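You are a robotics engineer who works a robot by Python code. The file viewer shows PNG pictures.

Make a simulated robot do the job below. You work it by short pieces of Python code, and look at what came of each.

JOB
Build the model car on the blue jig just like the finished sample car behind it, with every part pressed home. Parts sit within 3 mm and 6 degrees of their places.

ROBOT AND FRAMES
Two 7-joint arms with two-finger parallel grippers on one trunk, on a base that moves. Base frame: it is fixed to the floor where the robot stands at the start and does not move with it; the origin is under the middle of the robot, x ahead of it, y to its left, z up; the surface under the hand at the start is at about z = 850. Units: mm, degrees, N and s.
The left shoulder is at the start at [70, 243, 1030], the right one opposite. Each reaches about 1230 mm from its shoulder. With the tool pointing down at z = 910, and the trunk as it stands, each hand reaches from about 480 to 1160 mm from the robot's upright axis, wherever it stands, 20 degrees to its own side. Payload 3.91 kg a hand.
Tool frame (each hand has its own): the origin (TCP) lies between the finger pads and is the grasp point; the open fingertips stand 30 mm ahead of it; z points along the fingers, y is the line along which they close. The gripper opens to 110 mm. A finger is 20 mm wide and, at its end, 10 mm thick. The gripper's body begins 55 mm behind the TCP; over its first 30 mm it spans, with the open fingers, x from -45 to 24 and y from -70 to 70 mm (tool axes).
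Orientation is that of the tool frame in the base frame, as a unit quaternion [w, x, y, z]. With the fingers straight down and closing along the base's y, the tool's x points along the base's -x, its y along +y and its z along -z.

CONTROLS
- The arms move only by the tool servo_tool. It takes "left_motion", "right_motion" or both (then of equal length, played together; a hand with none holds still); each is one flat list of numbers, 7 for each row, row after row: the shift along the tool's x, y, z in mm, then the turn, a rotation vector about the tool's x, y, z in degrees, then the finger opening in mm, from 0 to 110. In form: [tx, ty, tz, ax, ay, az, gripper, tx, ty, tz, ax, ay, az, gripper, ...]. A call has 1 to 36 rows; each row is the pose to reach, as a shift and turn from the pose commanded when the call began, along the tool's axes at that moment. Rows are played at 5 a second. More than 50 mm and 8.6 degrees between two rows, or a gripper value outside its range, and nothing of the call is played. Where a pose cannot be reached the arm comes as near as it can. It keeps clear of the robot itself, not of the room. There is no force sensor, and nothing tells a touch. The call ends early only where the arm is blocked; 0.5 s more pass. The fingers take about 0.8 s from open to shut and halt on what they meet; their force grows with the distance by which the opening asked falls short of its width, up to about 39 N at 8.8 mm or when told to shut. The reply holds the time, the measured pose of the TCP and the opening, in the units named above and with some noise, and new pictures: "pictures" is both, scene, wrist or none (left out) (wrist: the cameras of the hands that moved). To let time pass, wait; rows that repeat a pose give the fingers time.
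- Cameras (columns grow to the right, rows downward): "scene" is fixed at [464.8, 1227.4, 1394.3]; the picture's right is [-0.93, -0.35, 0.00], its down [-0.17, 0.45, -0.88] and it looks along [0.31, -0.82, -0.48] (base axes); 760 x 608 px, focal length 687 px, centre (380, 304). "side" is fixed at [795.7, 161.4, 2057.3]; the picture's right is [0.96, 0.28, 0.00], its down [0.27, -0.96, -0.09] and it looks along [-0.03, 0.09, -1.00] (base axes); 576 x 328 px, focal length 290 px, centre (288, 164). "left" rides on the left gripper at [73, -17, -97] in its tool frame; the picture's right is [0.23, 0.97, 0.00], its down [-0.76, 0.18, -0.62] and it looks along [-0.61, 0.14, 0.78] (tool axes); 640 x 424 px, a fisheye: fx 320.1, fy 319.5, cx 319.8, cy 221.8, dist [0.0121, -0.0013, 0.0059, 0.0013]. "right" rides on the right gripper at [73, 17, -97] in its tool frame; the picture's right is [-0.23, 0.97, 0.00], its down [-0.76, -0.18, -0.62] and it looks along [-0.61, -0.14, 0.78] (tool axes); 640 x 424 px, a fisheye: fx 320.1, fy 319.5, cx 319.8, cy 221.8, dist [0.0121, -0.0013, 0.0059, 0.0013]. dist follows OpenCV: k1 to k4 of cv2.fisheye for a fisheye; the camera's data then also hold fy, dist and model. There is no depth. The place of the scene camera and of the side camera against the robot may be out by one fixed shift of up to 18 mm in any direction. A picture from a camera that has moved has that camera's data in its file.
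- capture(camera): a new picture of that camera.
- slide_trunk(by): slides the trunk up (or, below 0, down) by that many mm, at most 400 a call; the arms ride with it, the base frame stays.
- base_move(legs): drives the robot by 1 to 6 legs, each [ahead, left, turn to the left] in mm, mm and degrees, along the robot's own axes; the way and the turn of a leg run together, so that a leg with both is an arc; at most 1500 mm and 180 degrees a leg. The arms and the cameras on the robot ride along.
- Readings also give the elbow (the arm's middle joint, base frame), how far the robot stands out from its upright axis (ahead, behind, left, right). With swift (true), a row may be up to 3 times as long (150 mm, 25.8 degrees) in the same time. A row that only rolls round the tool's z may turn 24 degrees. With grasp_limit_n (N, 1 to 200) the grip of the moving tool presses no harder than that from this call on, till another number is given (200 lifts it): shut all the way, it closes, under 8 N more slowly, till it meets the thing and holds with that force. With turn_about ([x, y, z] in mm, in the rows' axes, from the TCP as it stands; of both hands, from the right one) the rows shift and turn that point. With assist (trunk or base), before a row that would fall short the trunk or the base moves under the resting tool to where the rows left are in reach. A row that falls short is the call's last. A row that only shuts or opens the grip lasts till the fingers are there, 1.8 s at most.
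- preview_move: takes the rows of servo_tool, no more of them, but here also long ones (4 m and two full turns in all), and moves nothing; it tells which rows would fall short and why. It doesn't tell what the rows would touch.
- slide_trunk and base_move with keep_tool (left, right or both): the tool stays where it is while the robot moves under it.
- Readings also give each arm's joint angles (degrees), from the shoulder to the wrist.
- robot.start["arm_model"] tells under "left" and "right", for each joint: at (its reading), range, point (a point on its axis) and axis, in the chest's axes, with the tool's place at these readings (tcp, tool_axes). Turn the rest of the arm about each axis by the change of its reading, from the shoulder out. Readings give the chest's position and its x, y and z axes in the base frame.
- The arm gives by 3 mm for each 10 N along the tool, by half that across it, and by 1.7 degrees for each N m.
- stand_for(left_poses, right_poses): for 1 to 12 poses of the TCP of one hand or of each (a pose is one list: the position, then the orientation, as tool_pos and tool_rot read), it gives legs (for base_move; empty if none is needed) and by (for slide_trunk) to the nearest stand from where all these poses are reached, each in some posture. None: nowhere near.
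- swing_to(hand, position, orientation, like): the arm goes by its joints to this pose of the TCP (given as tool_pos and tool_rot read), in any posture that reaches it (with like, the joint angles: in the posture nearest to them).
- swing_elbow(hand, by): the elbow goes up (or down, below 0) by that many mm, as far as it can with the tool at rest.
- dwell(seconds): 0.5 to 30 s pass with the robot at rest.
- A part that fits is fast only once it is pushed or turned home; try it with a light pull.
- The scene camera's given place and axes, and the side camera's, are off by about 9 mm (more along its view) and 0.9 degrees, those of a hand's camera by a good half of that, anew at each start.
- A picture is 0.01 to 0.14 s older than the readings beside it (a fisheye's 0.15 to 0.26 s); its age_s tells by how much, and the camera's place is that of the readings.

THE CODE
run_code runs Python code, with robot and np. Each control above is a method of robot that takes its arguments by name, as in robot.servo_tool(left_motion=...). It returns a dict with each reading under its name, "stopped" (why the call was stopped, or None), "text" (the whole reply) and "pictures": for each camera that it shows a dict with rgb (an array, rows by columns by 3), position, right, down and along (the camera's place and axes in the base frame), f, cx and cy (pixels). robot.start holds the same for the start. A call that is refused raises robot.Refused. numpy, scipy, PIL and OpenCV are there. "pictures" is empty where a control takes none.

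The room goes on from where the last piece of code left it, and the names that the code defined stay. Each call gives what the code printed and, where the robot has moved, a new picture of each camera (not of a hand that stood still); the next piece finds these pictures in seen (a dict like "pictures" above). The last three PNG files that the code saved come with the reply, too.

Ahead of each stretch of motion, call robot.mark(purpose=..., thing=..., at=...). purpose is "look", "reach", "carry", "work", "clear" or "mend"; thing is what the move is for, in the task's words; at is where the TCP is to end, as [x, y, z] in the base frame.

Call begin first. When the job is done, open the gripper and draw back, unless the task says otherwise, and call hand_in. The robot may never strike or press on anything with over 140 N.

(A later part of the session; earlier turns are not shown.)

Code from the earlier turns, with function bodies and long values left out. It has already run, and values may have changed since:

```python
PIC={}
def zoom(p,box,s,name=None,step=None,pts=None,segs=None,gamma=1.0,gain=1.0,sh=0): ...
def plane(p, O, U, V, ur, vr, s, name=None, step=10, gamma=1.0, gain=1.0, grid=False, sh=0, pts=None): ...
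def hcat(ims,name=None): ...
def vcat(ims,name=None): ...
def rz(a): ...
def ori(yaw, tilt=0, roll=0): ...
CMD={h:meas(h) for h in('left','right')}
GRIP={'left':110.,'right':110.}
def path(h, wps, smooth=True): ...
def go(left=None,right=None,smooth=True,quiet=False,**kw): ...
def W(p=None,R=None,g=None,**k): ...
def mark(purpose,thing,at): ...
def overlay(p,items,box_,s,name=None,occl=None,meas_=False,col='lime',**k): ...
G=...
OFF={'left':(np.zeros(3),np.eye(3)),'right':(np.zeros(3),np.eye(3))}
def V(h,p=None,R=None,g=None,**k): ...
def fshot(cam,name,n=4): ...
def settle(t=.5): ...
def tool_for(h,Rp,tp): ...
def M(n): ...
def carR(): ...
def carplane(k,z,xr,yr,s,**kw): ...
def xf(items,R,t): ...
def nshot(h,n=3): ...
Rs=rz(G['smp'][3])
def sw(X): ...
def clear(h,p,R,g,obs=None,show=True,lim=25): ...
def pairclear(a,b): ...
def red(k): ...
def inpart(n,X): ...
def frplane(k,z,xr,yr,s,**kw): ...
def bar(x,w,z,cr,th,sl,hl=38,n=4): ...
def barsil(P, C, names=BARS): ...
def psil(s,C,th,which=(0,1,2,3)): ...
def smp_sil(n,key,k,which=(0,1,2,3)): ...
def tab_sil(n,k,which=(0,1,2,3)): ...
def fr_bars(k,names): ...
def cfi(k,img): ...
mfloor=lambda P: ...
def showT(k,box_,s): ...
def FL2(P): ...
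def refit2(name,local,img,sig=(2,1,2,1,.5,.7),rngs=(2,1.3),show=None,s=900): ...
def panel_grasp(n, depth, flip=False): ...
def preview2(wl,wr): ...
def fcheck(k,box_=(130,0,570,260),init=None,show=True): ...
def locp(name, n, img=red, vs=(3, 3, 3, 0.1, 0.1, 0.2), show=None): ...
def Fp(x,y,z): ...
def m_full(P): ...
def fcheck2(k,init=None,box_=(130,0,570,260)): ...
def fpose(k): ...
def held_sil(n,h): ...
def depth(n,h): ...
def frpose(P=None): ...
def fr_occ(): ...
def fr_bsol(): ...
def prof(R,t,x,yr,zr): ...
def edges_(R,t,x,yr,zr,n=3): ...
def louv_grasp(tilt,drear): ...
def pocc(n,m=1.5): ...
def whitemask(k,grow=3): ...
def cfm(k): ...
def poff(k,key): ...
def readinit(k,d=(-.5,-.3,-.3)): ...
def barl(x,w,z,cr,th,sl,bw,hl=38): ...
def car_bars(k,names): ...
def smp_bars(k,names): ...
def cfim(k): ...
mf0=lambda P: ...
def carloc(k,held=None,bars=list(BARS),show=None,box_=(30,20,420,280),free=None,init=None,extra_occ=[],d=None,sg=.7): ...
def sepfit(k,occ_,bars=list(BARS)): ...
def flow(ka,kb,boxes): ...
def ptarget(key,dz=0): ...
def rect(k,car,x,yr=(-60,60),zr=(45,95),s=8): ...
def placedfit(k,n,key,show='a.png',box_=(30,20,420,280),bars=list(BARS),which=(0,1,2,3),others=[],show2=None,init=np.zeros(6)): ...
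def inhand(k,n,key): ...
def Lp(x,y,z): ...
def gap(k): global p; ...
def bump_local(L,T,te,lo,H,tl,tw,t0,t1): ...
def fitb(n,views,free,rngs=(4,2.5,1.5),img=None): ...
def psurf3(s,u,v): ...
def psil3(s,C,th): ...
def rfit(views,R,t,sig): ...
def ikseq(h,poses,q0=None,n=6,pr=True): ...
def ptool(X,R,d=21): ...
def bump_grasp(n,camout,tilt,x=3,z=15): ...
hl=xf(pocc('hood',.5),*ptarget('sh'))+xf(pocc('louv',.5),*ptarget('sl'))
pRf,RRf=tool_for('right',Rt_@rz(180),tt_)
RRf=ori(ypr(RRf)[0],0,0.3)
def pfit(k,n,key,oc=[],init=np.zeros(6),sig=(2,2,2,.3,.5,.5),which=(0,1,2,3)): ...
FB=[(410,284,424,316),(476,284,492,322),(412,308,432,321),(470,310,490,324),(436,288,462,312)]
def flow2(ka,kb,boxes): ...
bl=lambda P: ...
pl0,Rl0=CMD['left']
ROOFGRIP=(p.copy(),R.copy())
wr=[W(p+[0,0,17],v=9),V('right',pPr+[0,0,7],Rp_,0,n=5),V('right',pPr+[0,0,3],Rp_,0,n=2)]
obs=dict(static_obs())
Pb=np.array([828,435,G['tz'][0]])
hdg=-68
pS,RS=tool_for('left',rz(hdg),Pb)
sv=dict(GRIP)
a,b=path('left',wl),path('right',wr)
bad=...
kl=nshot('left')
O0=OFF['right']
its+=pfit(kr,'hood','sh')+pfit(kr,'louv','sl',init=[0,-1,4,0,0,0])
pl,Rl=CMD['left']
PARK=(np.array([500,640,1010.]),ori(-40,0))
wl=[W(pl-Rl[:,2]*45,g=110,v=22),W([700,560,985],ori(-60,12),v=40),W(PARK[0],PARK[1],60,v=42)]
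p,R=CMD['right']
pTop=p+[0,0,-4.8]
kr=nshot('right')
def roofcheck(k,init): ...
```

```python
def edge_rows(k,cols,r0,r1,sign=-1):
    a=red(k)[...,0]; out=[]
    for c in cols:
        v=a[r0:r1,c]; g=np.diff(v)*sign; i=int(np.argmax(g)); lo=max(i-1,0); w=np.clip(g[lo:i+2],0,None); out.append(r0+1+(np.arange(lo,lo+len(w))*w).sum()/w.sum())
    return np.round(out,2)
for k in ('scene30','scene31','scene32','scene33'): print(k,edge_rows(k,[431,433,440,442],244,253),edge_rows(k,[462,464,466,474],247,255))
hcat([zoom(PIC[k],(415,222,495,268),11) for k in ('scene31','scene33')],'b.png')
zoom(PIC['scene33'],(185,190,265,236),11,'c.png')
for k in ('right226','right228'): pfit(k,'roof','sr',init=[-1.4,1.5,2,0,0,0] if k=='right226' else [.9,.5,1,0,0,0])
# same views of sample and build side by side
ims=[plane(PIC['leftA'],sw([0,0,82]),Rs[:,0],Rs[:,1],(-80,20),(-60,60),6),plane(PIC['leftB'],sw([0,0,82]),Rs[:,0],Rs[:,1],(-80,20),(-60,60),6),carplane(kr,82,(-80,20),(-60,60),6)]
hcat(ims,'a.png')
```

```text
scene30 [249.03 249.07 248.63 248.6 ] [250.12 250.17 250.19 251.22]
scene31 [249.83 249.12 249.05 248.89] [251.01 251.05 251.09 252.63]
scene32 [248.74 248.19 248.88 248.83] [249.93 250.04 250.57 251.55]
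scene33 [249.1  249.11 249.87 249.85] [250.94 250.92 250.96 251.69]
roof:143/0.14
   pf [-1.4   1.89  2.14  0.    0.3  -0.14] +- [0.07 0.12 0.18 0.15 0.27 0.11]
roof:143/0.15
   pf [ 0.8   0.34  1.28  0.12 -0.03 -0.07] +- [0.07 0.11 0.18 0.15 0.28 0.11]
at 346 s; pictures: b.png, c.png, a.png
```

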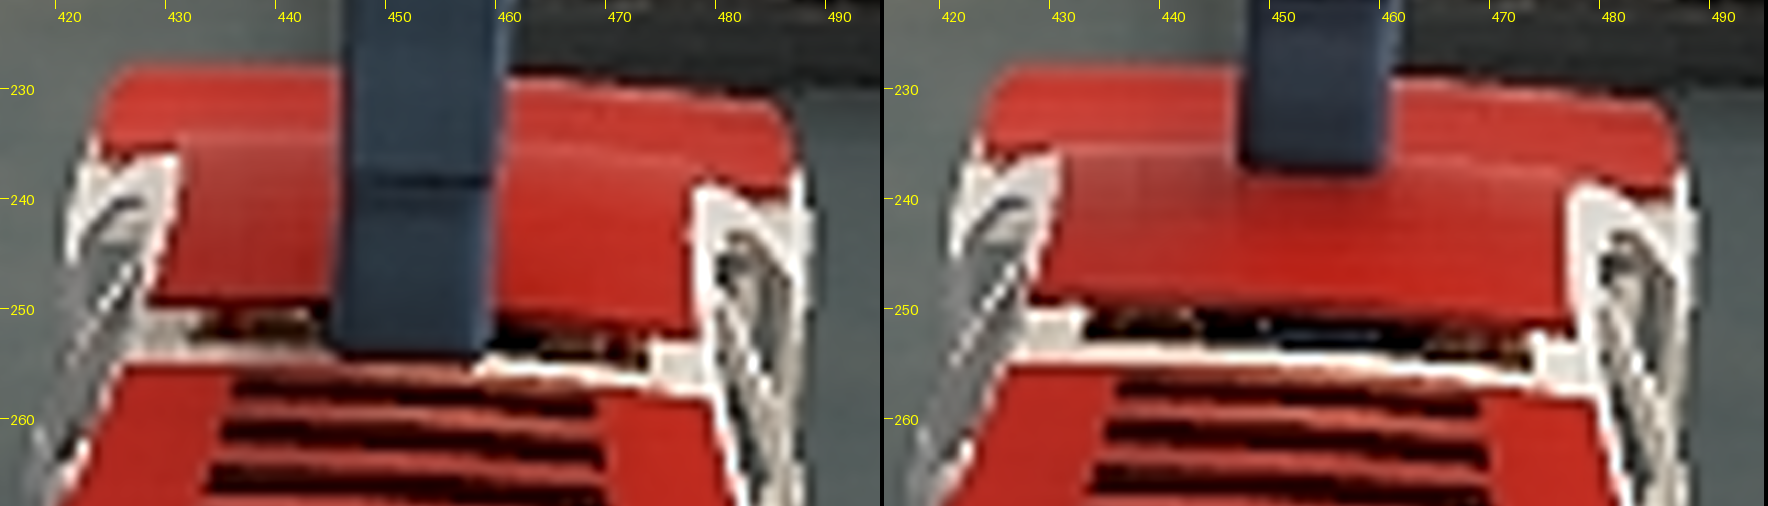

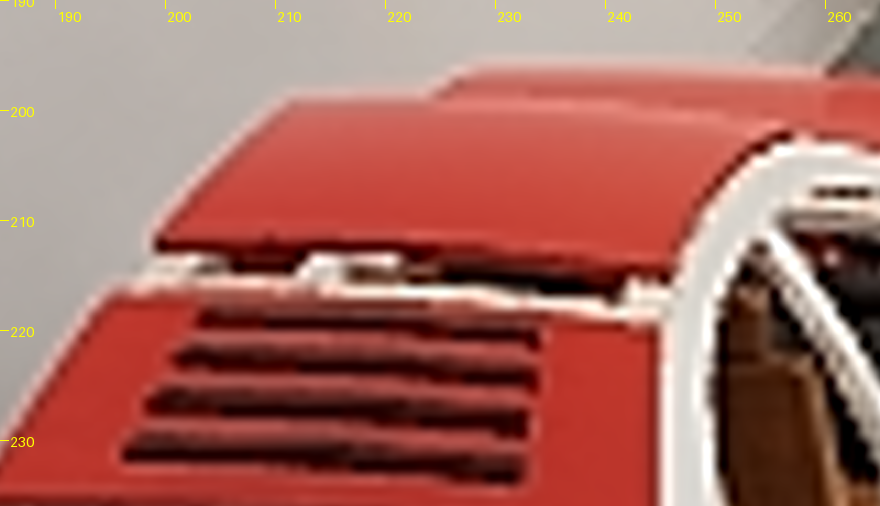

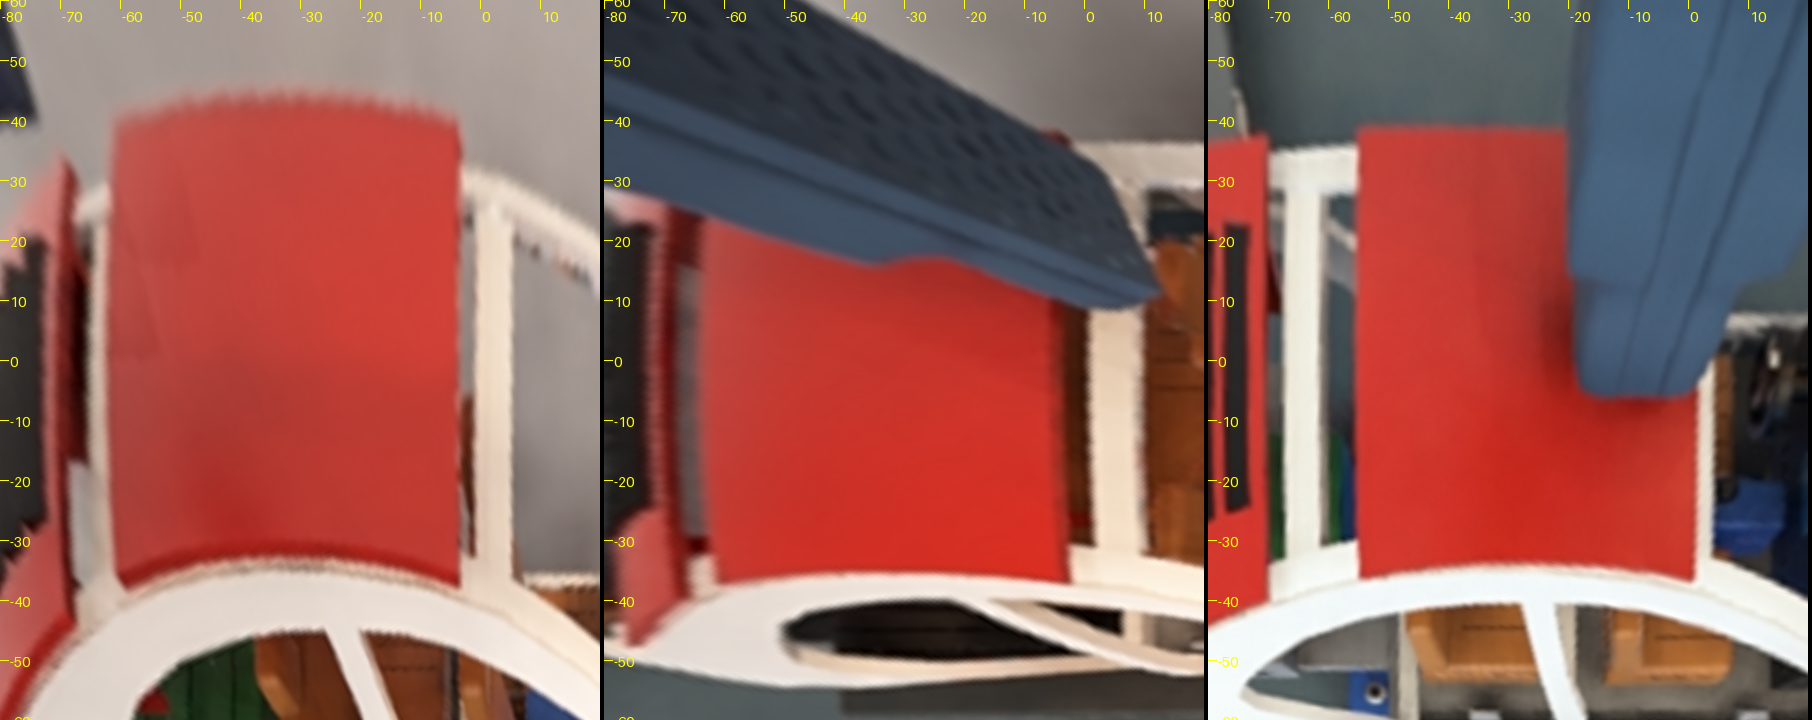

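```python
p,R=CMD['right']; d=carR()@np.array([-5.2,-.6,0])
mark('mend','roof',p-OFF['right'][0]+d)
go(right=[W(p+d+[0,0,1.0],v=1.4)],smooth=False); settle()
kr=nshot('right'); fshot('scene','scene34',6)
roofcheck(kr,[1,1,-1,0,0,0]); flow2('scene23','scene34',FB)
for k in ('scene33','scene34'): print(k,edge_rows(k,[431,433,440,442],244,254),edge_rows(k,[462,464,466,474],247,256))
```

```text
right [ 692.8  285.8 1018.9] [13.33  0.2  -0.25] w 0.0 | err [-1.01 -2.25  3.39] [-0.14 -0.3  -0.13] | q [103.   1. -82.  98. -77.  96. -95.]
right232:267/0.65 bars:166/0.16 sill:54/1.33
   v_right232 [-1.41 -1.34 -0.22 -0.15 -0.05  0.22] +- [0.14 0.09 0.09 0.05 0.07 0.06]
vis right232 [ 690.68  286.38 1019.6 ] [13.61  0.33 -0.23] cmd-vis [ 3.12  1.67 -4.09] [ 0.09  0.42 -0.16] read-vis [ 1.42  0.82 -1.3 ] [ 0.06  0.13 -0.28]
roof:134/0.15
   pf [ 1.67  0.58 -0.56  0.07 -0.48 -0.07] +- [0.09 0.13 0.2  0.26 0.75 0.15]
hood:138/0.24
   pf [ 0.41  0.29 -0.19  0.24 -0.36 -0.02] +- [0.37 0.2  0.45 0.22 0.22 0.19]
louv:146/0.20
   pf [-0.55 -1.04  2.62 -0.29  1.58  0.15] +- [0.19 0.23 0.4  0.23 0.21 0.12]
(410, 284) [-0.5   0.04] 0.982
(476, 284) [-0.75  0.37] 0.975
(412, 308) [-0.54 -0.12] 0.995
(470, 310) [-0.75  0.22] 0.981
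(436, 288) [-0.02  0.  ] 0.966
scene33 [249.1  249.11 249.87 249.85] [250.94 250.92 250.96 251.69]
scene34 [250.6  250.15 250.78 250.82] [252.51 252.02 252.08 253.56]
at 348 s; pictures: scene, right, side, a.png
```

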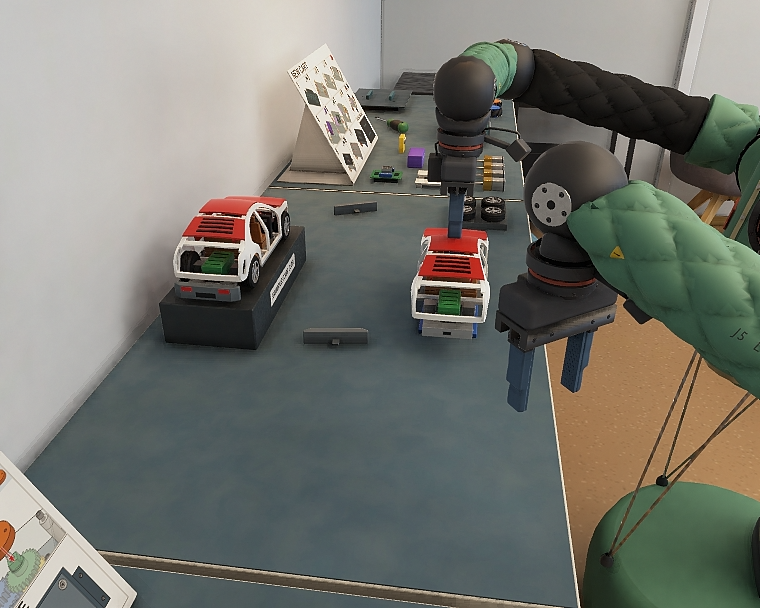

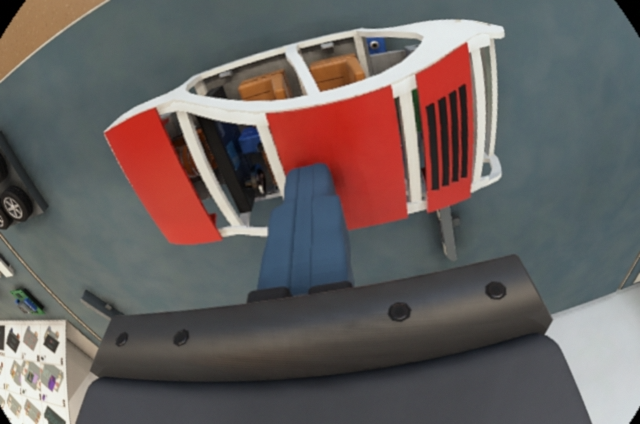

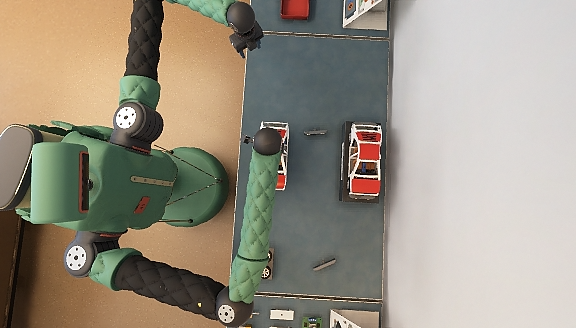

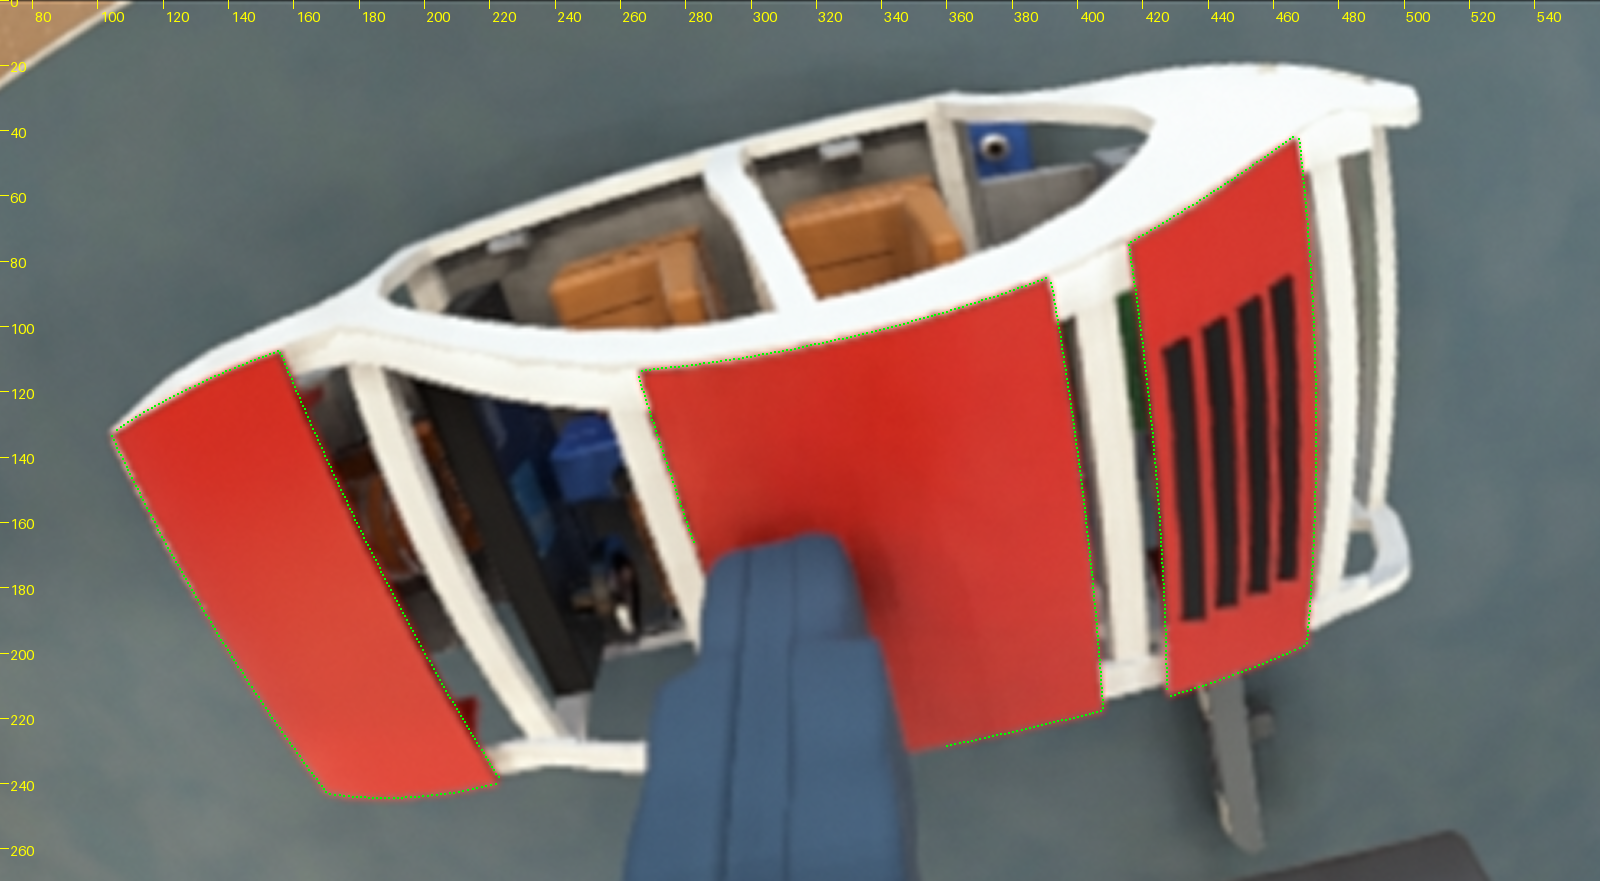

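```python
p,R=CMD['right']; d=carR()@np.array([-1.3,0,0]); pRoofTouch=p+d
mark('work','roof',p-OFF['right'][0]+d)
go(right=[W(p+d,n=2),W(p+d,n=1),W(p+d+[0,0,-10.5],v=2.7),W(n=2)],smooth=False); settle()
kr=nshot('right'); fshot('scene','scene35',6)
roofcheck(kr,[.5,.5,-1,0,0,0]); flow2('scene23','scene35',FB)
for k in ('scene35',): print(k,edge_rows(k,[431,433,440,442],244,254),edge_rows(k,[462,464,466,474],247,256))
```

```text
right [ 692.1  287.5 1018.1] [13.33  0.35  0.07] w 0.0 | err [-1.4  -1.82 13.09] [ 0.21 -0.38 -0.13] | q [102.   1. -82.  98. -77.  96. -95.]
right233:268/0.63 bars:170/0.15 sill:54/1.37
   v_right233 [-1.58  0.15  0.23 -0.13 -0.05  0.3 ] +- [0.14 0.09 0.09 0.05 0.07 0.06]
vis right233 [ 690.63  287.16 1019.73] [13.58  0.21  0.03] cmd-vis [  2.86   2.16 -14.72] [-0.14  0.25 -0.13] read-vis [ 1.47  0.34 -1.63] [ 0.06 -0.01 -0.25]
roof:134/0.20
   pf [ 0.78  0.53  0.01 -0.2  -0.03 -0.01] +- [0.1  0.14 0.21 0.27 0.76 0.16]
hood:138/0.26
   pf [ 0.38  0.21 -0.15  0.23 -0.38 -0.01] +- [0.36 0.2  0.44 0.22 0.22 0.2 ]
louv:146/0.24
   pf [-0.59 -0.94  2.62 -0.32  1.55  0.08] +- [0.19 0.23 0.4  0.23 0.22 0.12]
(410, 284) [-0.48  0.04] 0.982
(476, 284) [-0.73  0.4 ] 0.976
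(412, 308) [-0.57 -0.09] 0.996
(470, 310) [-0.73  0.19] 0.984
(436, 288) [-0.02 -0.03] 0.966
scene35 [250.8  250.87 250.8  250.81] [251.96 251.92 251.14 253.62]
at 350 s; pictures: scene, side, a.png
```

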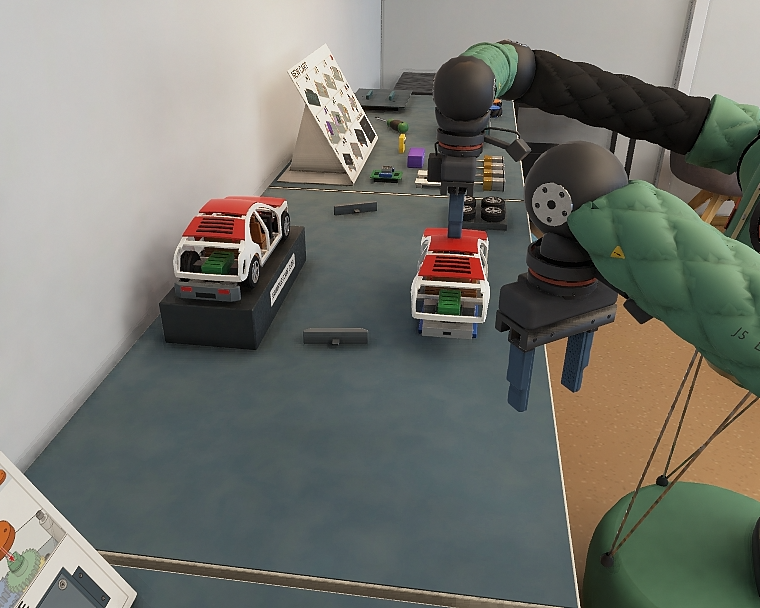

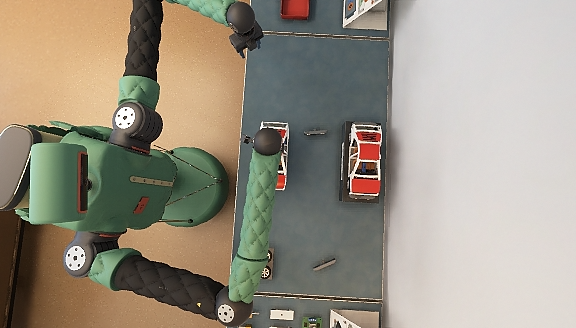

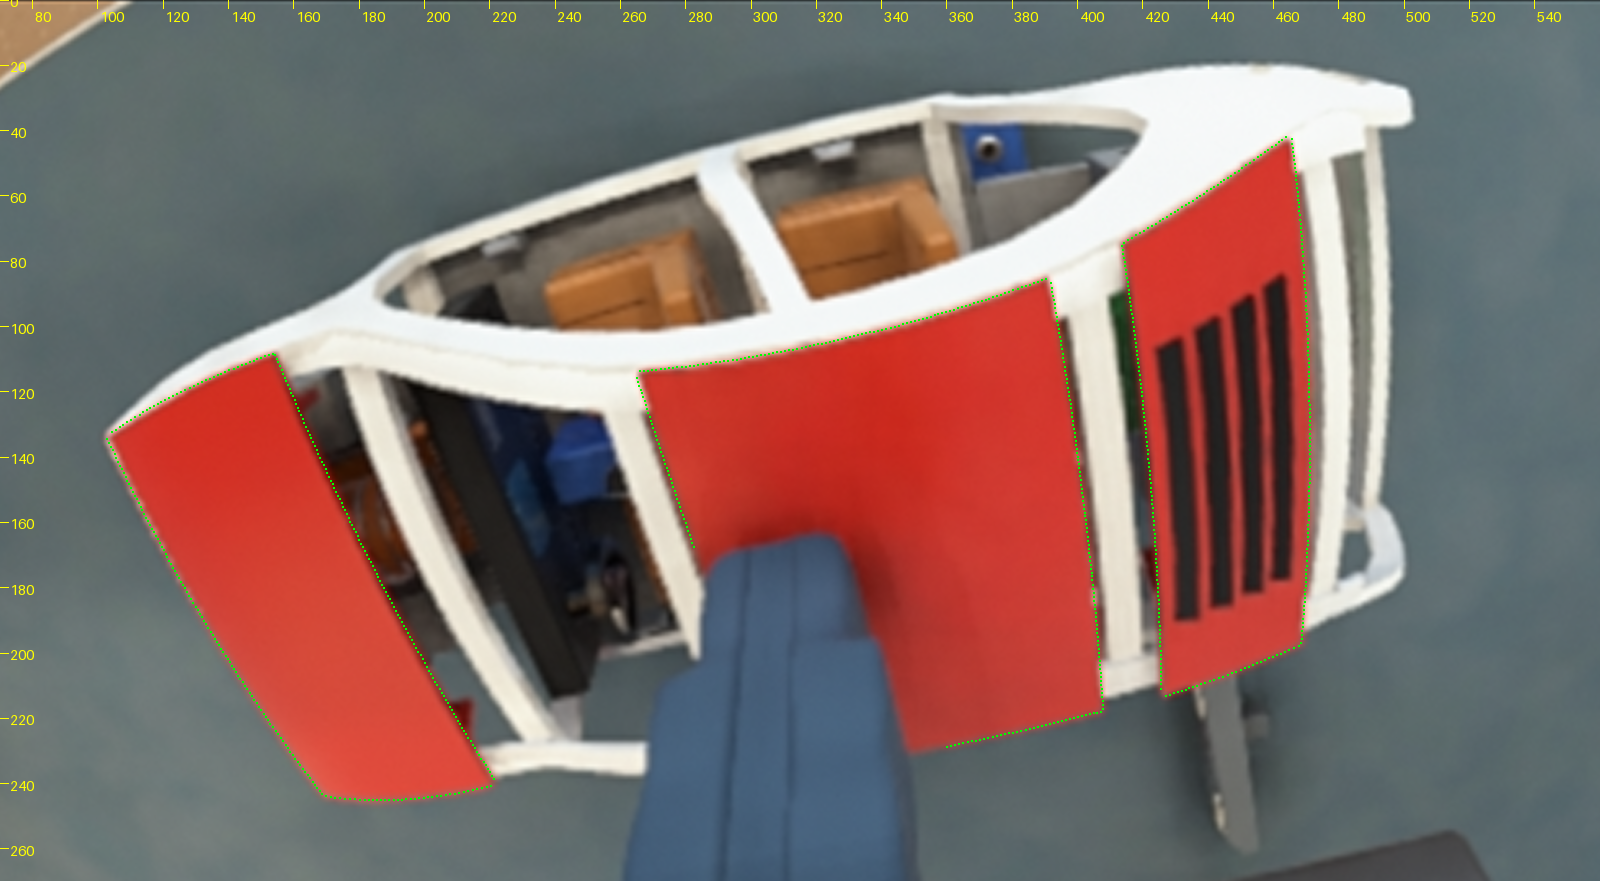

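```python
p,R=CMD['right']; OFF['right']=(np.array([2.7,.9,-1.4]),OFF['right'][1])
pG=pRf+carR()@np.array([.5,0,0])
mark('reach','roof',pG)
go(right=[W(p+[0,0,17.5],v=7),V('right',pG+[0,0,13],RRf,61,n=5)],smooth=False); settle()
kr=nshot('right'); fshot('scene','scene36',6)
roofcheck(kr,[.5,.5,0,0,0,0]); flow2('scene35','scene36',FB); print('roof',edge_rows('scene36',[431,433,440,442],244,254),edge_rows('scene36',[462,464,466,474],247,256)); flow2('scene35','scene36',[(419,224,432,246),(478,226,491,248)])
```

```text
right [ 689.5  303.2 1024.8] [13.44 -0.11  0.01] w 60.8 | err [-1.05 -1.43  2.34] [-0.25 -0.    0.08] | q [103.  -1. -82.  96. -76.  96. -95.]
right234:251/0.83 bars:158/0.22 sill:50/0.66
   v_right234 [-1.48 -2.4  -0.05  0.   -0.03  0.22] +- [0.17 0.12 0.09 0.06 0.07 0.07]
vis right234 [ 687.95  303.22 1024.78] [13.62 -0.16  0.05] cmd-vis [ 2.6   1.42 -2.32] [ 0.22 -0.05 -0.26] read-vis [ 1.55 -0.02  0.02] [-0.02 -0.06 -0.18]
roof:175/0.13
   pf [ 1.16  0.94 -0.3  -0.14  0.11 -0.1 ] +- [0.07 0.12 0.2  0.2  0.36 0.1 ]
hood:117/0.23
   pf [ 0.11  0.43 -0.03  0.15 -0.28  0.06] +- [0.55 0.22 0.62 0.23 0.26 0.23]
louv:106/0.23
   pf [ 0.53 -1.07  5.82 -0.    0.56 -0.08] +- [0.34 0.26 0.95 0.28 0.41 0.14]
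(410, 284) [-0.04  0.16] 0.995
(476, 284) [-0.01  0.08] 0.994
(412, 308) [-0.04  0.22] 0.991
(470, 310) [-0.07  0.34] 0.979
(436, 288) [-0.13  0.08] 0.971
roof [250.1  250.1  250.08 250.08] [252.54 252.07 252.93 253.6 ]
(419, 224) [-0.06  0.19] 0.981
(478, 226) [-0.03  0.14] 0.991
at 353 s; pictures: scene, right, side, a.png
```

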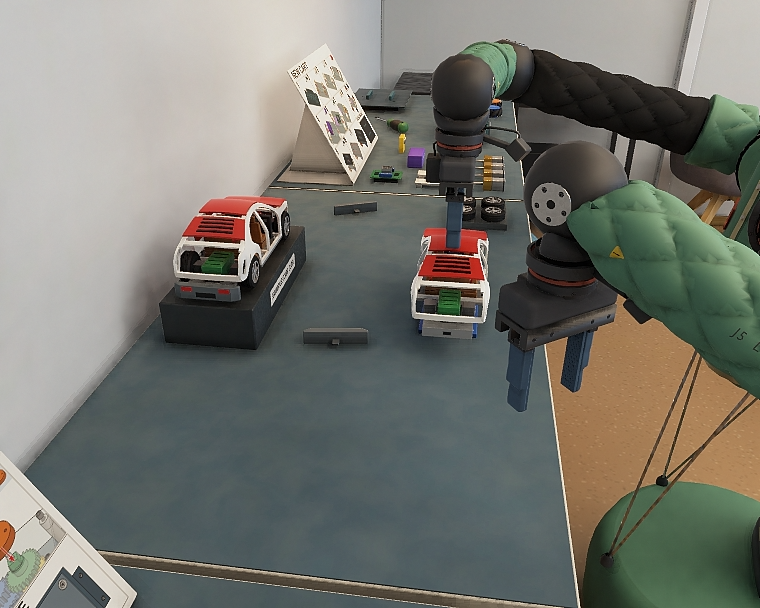

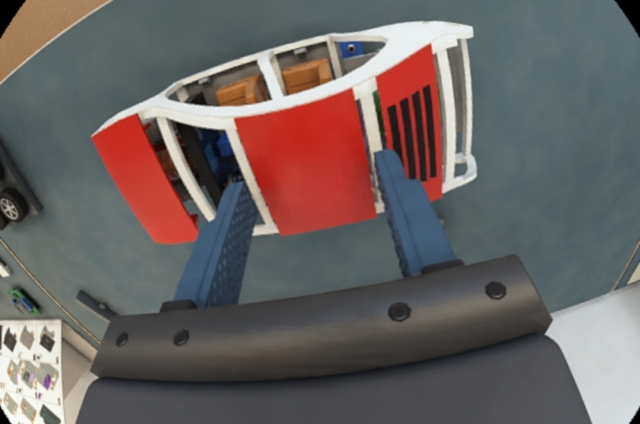

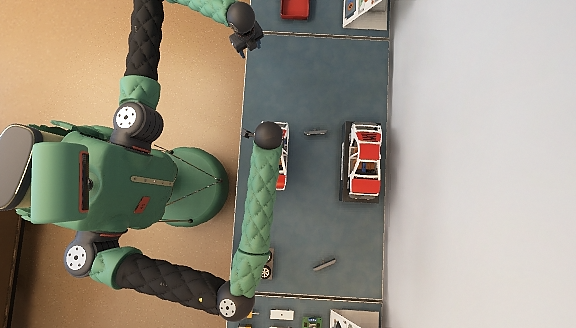

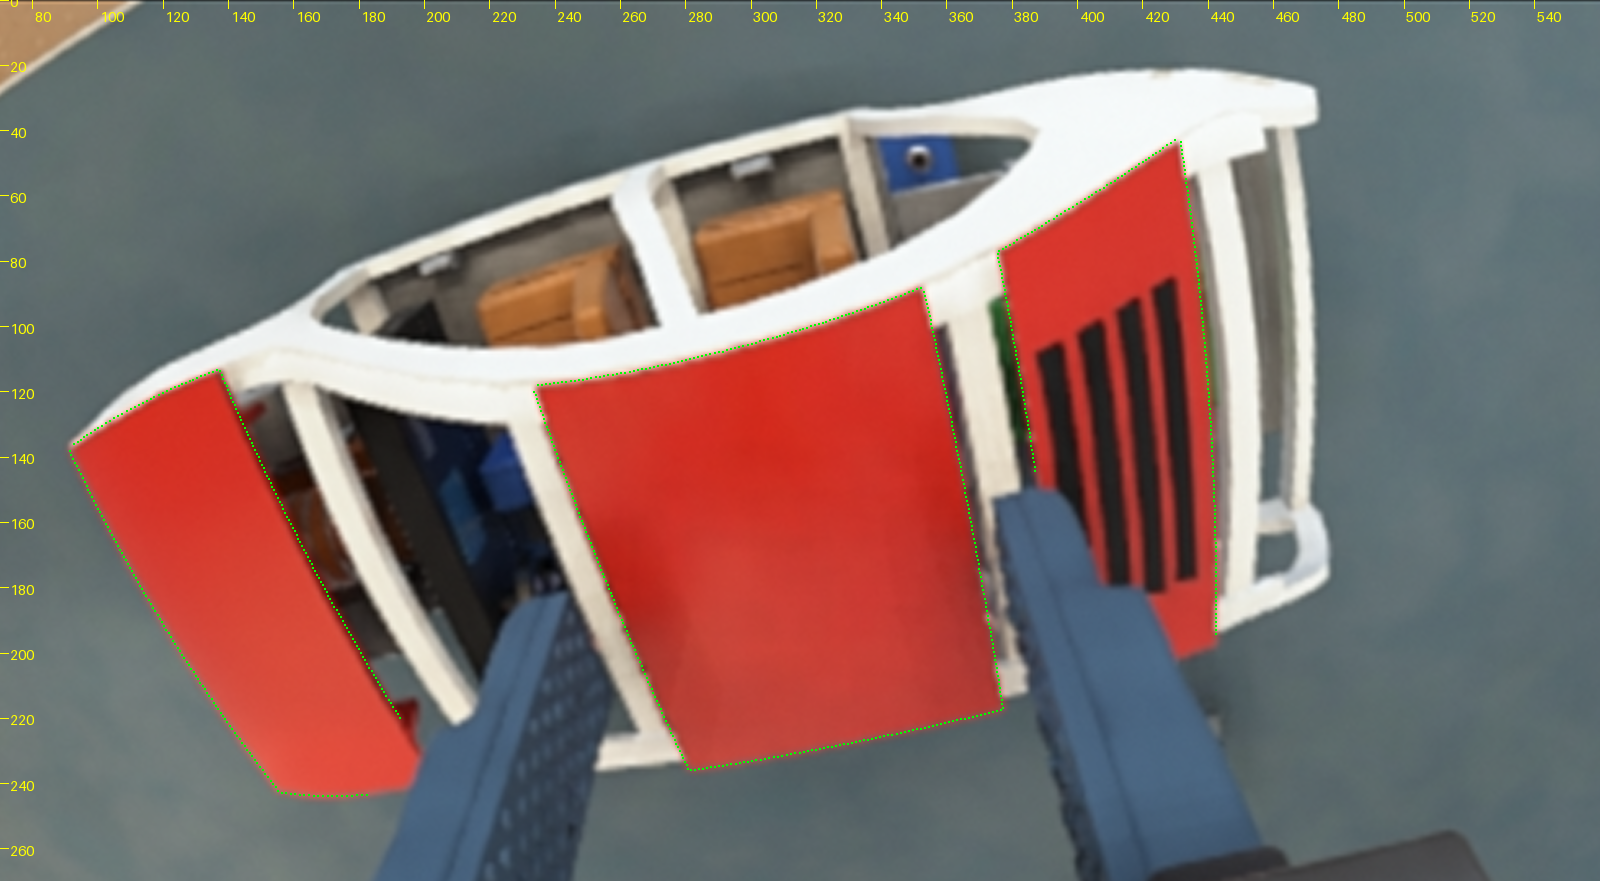

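```python
p,R=CMD['right']; pq_=p+carR()@np.array([.8,0,0])+[0,0,-12.4]
mark('work','roof',pq_-OFF['right'][0])
go(right=[W(pq_+[0,0,6],n=1),W(pq_,v=3)],smooth=False)
go(right=[W(g=0,n=1),W(g=0,n=3)],smooth=False); settle(); k1=nshot('right'); fshot('scene','scene37',6)
go(right=[W(pq_+[0,0,3.0],v=1.5)],smooth=False); settle(); k2=nshot('right'); fshot('scene','scene38',6)
flow2('scene37','scene38',FB+[(419,224,432,246),(478,226,491,248),(427,240,444,254),(461,242,480,256),(443,195,466,235)])
print('hand cam'); flow2(k1,k2,[(215,115,260,150),(330,80,370,120),(180,60,330,100),(380,70,450,140)])
hcat([zoom(PIC[k],(180,60,460,270),3.2) for k in (k1,k2)],'a.png')
```

```text
right [ 689.2  302.2 1010.4] [13.44 -0.11  0.01] w 61.0 | err [-1.54 -1.66  0.34] [-0.25 -0.    0.08] | q [102.  -1. -82.  97. -77.  95. -94.]
right [ 688.5  301.6 1012.1] [13.44 -0.11  0.01] w 55.8 | err [-2.24 -2.26  2.04] [-0.25 -0.    0.08] | q [102.  -0. -82.  97. -77.  95. -94.]
right [ 690.1  302.4 1013.7] [13.33 -0.33  0.15] w 55.8 | err [-0.64 -1.46  0.64] [-0.16  0.24 -0.03] | q [102.  -1. -82.  97. -77.  95. -95.]
(410, 284) [ 0.03 -0.01] 0.999
(476, 284) [ 0.   -0.04] 0.998
(412, 308) [ 0. -0.] 0.999
(470, 310) [ 0.03 -0.05] 0.998
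(436, 288) [0.03 0.05] 0.996
(419, 224) [-0.32 -0.07] 0.935
(478, 226) [-0.01 -0.08] 0.997
(427, 240) [-0.24 -0.58] 0.938
(461, 242) [-0.44 -0.38] 0.93
(443, 195) [-0.74 -0.37] 0.951
hand cam
(215, 115) [-0.16 -0.7 ] 0.979
(330, 80) [-1.35 -1.97] 0.946
(180, 60) [-1.37 -1.23] 0.973
(380, 70) [-2.65 -2.75] 0.995
at 357 s; pictures: scene, right, side, a.png
```

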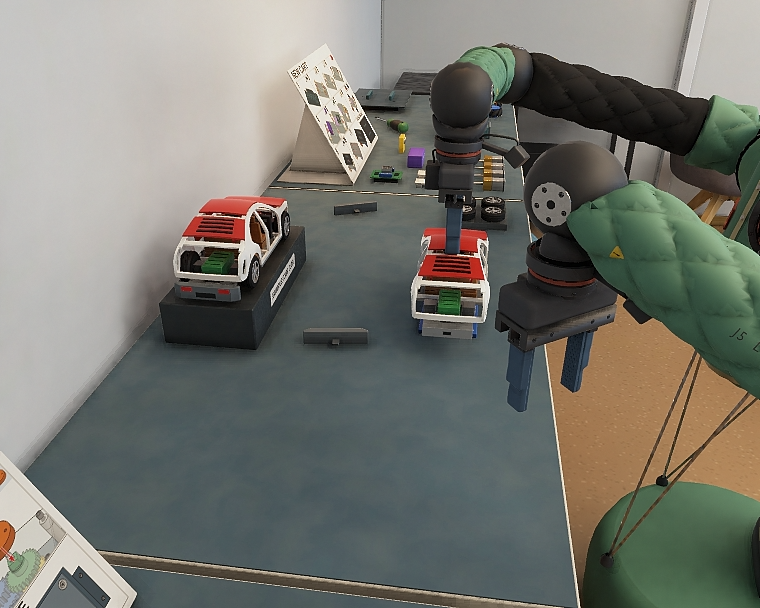

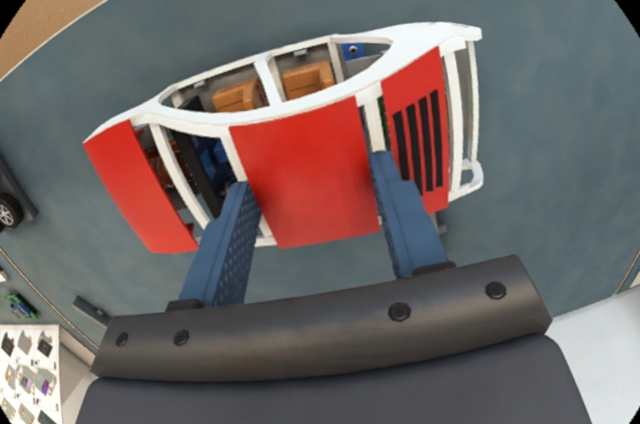

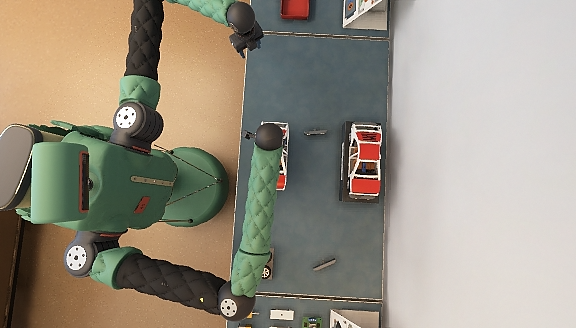

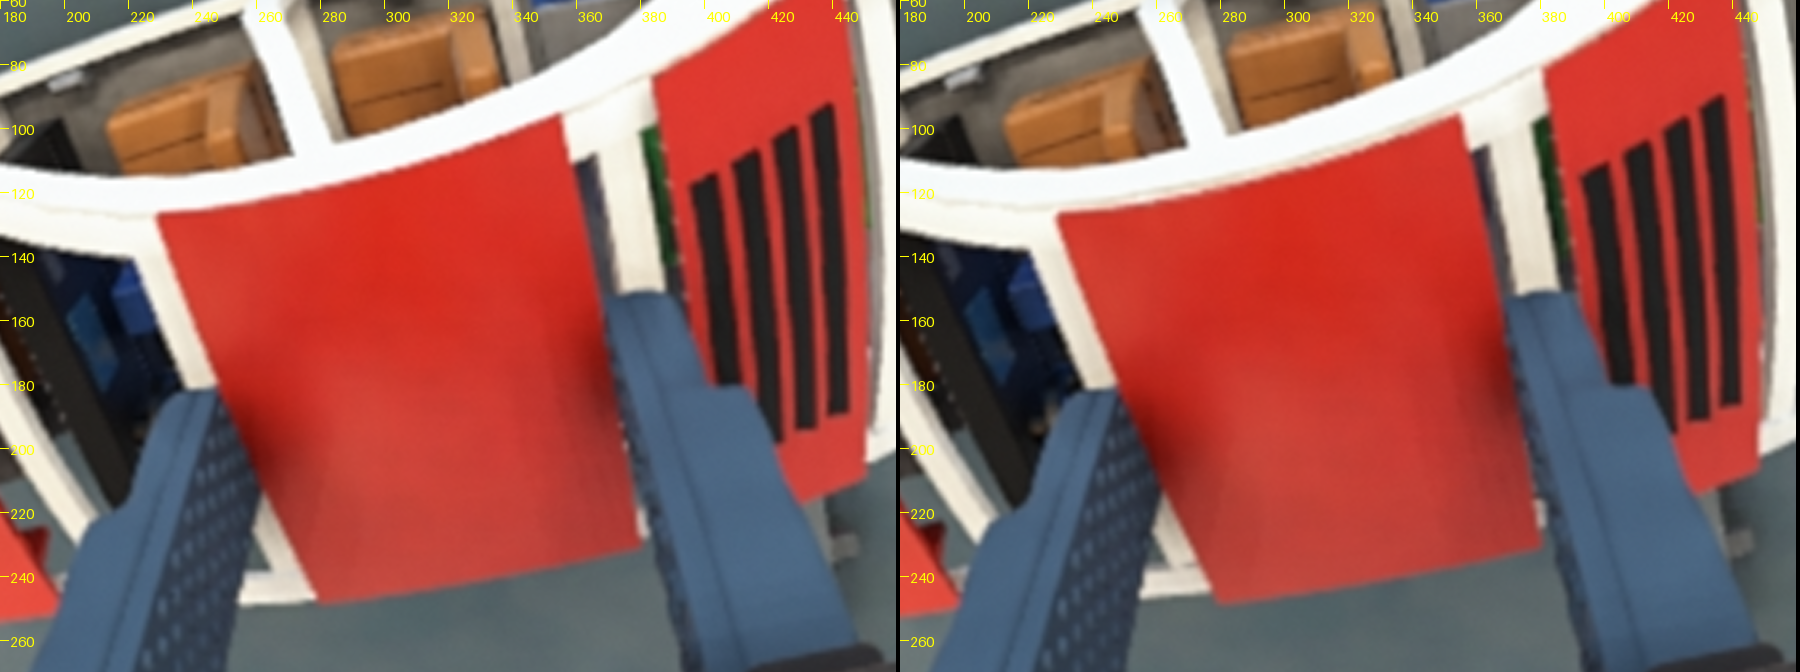

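```python
go(right=[W(pq_+[0,0,5.2],v=1.2)],smooth=False); settle(); k3=nshot('right'); fshot('scene','scene39',6)
flow2('scene38','scene39',FB+[(427,240,444,254),(461,242,480,256),(443,195,466,235)])
for k in (k1,k2,k3):
    roofcheck(k,[1,.5,0 if k==k1 else 1 if k==k2 else 3,0,0,0])
```

```text
right [ 689.4  303.7 1015.4] [13.33 -0.33  0.15] w 55.8 | err [-1.34 -0.16  0.14] [-0.16  0.24 -0.03] | q [102.  -1. -82.  97. -77.  96. -95.]
(410, 284) [-0. -0.] 1.0
(476, 284) [-0.    0.01] 1.0
(412, 308) [-0. -0.] 1.0
(470, 310) [ 0. -0.] 1.0
(436, 288) [-0.03  0.  ] 1.0
(427, 240) [ 0.28 -1.17] 0.951
(461, 242) [ 0.13 -0.9 ] 0.928
(443, 195) [ 0.45 -0.35] 0.921
right235:263/0.53 bars:146/0.19 sill:52/1.14
   v_right235 [-2.06 -0.61  0.1   0.01 -0.03  0.29] +- [0.14 0.1  0.08 0.05 0.07 0.07]
vis right235 [ 687.21  301.99 1012.35] [13.69 -0.09 -0.04] cmd-vis [ 3.53  1.87 -2.29] [ 0.29  0.04 -0.33] read-vis [ 1.29 -0.49 -0.15] [ 0.05  0.04 -0.25]
roof:138/0.13
   pf [ 2.07  0.09 -1.47  0.02  1.15  0.12] +- [0.09 0.13 0.21 0.18 0.32 0.12]
hood:125/0.23
   pf [ 0.24  0.22  0.02  0.22 -0.34  0.02] +- [0.53 0.23 0.57 0.22 0.25 0.23]
louv:116/0.21
   pf [ 0.29 -1.43  4.72 -0.05  0.56  0.15] +- [0.34 0.25 0.87 0.27 0.4  0.13]
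right236:271/0.60 bars:151/0.19 sill:52/1.13
   v_right236 [-1.62 -0.85  0.81 -0.06 -0.04  0.31] +- [0.15 0.11 0.08 0.05 0.07 0.07]
vis right236 [ 688.11  302.77 1013.99] [13.63 -0.24  0.18] cmd-vis [ 2.63  1.09 -0.93] [ 0.11 -0.16 -0.28] read-vis [ 2.19 -0.27 -0.29] [-0.05  0.08 -0.31]
roof:139/0.16
   pf [ 1.42  1.24  0.01 -0.24  1.16 -0.02] +- [0.09 0.13 0.22 0.18 0.33 0.12]
hood:124/0.17
   pf [ 0.22  0.23  0.02  0.16 -0.41 -0.02] +- [0.51 0.22 0.55 0.22 0.24 0.22]
louv:111/0.21
   pf [ 0.44 -1.38  5.35 -0.01  0.57 -0.04] +- [0.35 0.24 0.89 0.27 0.4  0.14]
right237:258/0.50 bars:145/0.19 sill:52/1.43
   v_right237 [-1.86 -1.75  0.2  -0.07 -0.03  0.3 ] +- [0.15 0.11 0.08 0.06 0.07 0.07]
vis right237 [ 687.49  302.59 1017.11] [13.62 -0.2   0.29] cmd-vis [ 3.25  1.27 -1.85] [-0.   -0.15 -0.27] read-vis [ 1.81  1.11 -1.71] [-0.16  0.09 -0.3 ]
roof:138/0.16
   pf [ 1.42  0.7   3.03 -0.2   1.16 -0.05] +- [0.09 0.13 0.22 0.18 0.34 0.12]
hood:122/0.22
   pf [ 0.38  0.17 -0.28  0.19 -0.32  0.01] +- [0.51 0.21 0.56 0.22 0.25 0.22]
louv:106/0.18
   pf [ 0.56 -1.48  5.72  0.02  0.59 -0.09] +- [0.35 0.25 0.92 0.27 0.41 0.14]
at 358 s; pictures: scene, side, a.png
```

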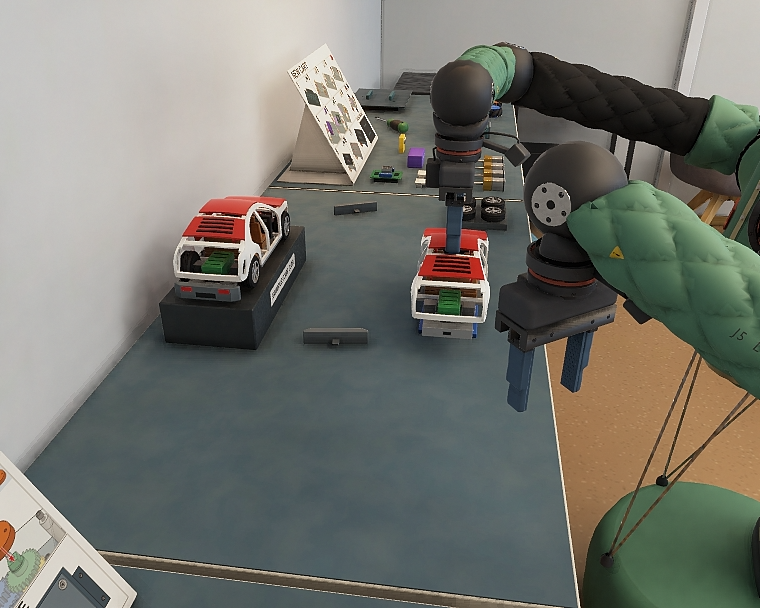

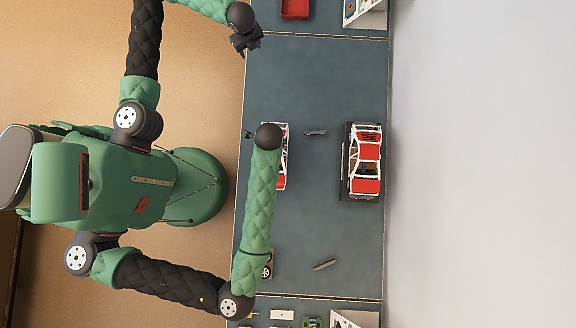

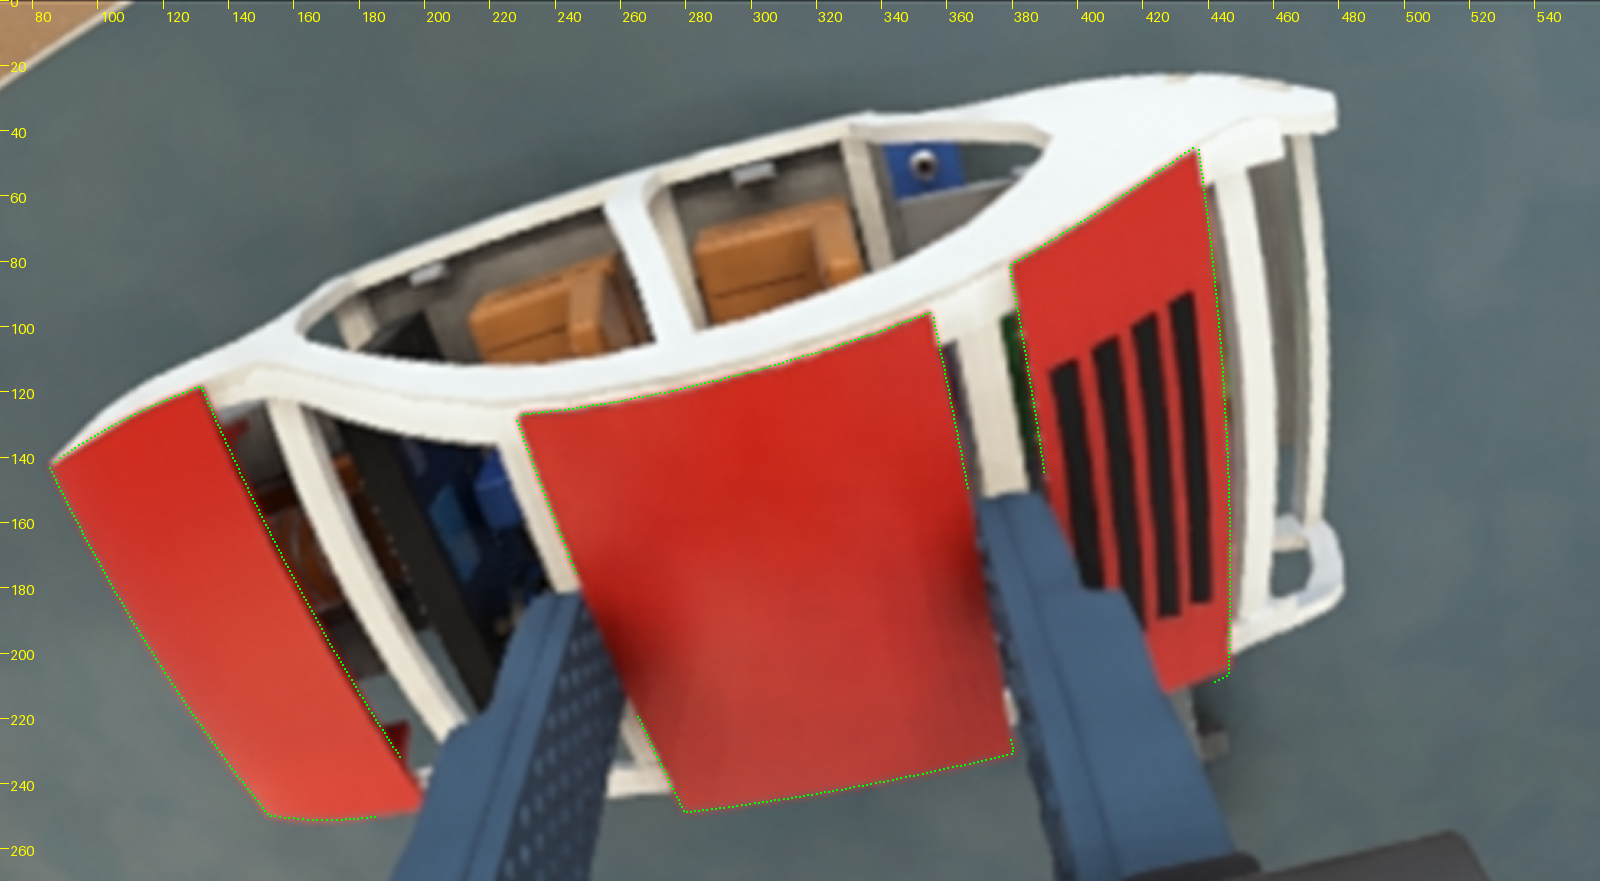

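```python
GB=[(425,152,482,196)]
for a,b in (('scene33','scene34'),('scene34','scene35'),('scene31','scene37'),('scene37','scene38'),('scene38','scene39')): print(a,b); flow2(a,b,GB)
ks=['scene31','scene33','scene34','scene35','scene36','scene37']
vcat([hcat([zoom(PIC[k],(420,228,488,262),9) for k in ks[i:i+3]]) for i in (0,3)],'a.png')
ks=['right228','right231','right232','right233','right234',k1]
vcat([hcat([carplane(k,82,(-80,20),(-52,48),6) for k in ks[i:i+3]]) for i in (0,3)],'b.png')
```

```text
scene33 scene34
(425, 152) [0.77 0.12] 0.991
scene34 scene35
(425, 152) [-0.19  0.03] 0.99
scene31 scene37
(425, 152) [ 1.02 -0.14] 0.983
scene37 scene38
(425, 152) [-0.84 -0.7 ] 0.962
scene38 scene39
(425, 152) [ 0.44 -1.04] 0.896
at 358 s; pictures: a.png, b.png
```

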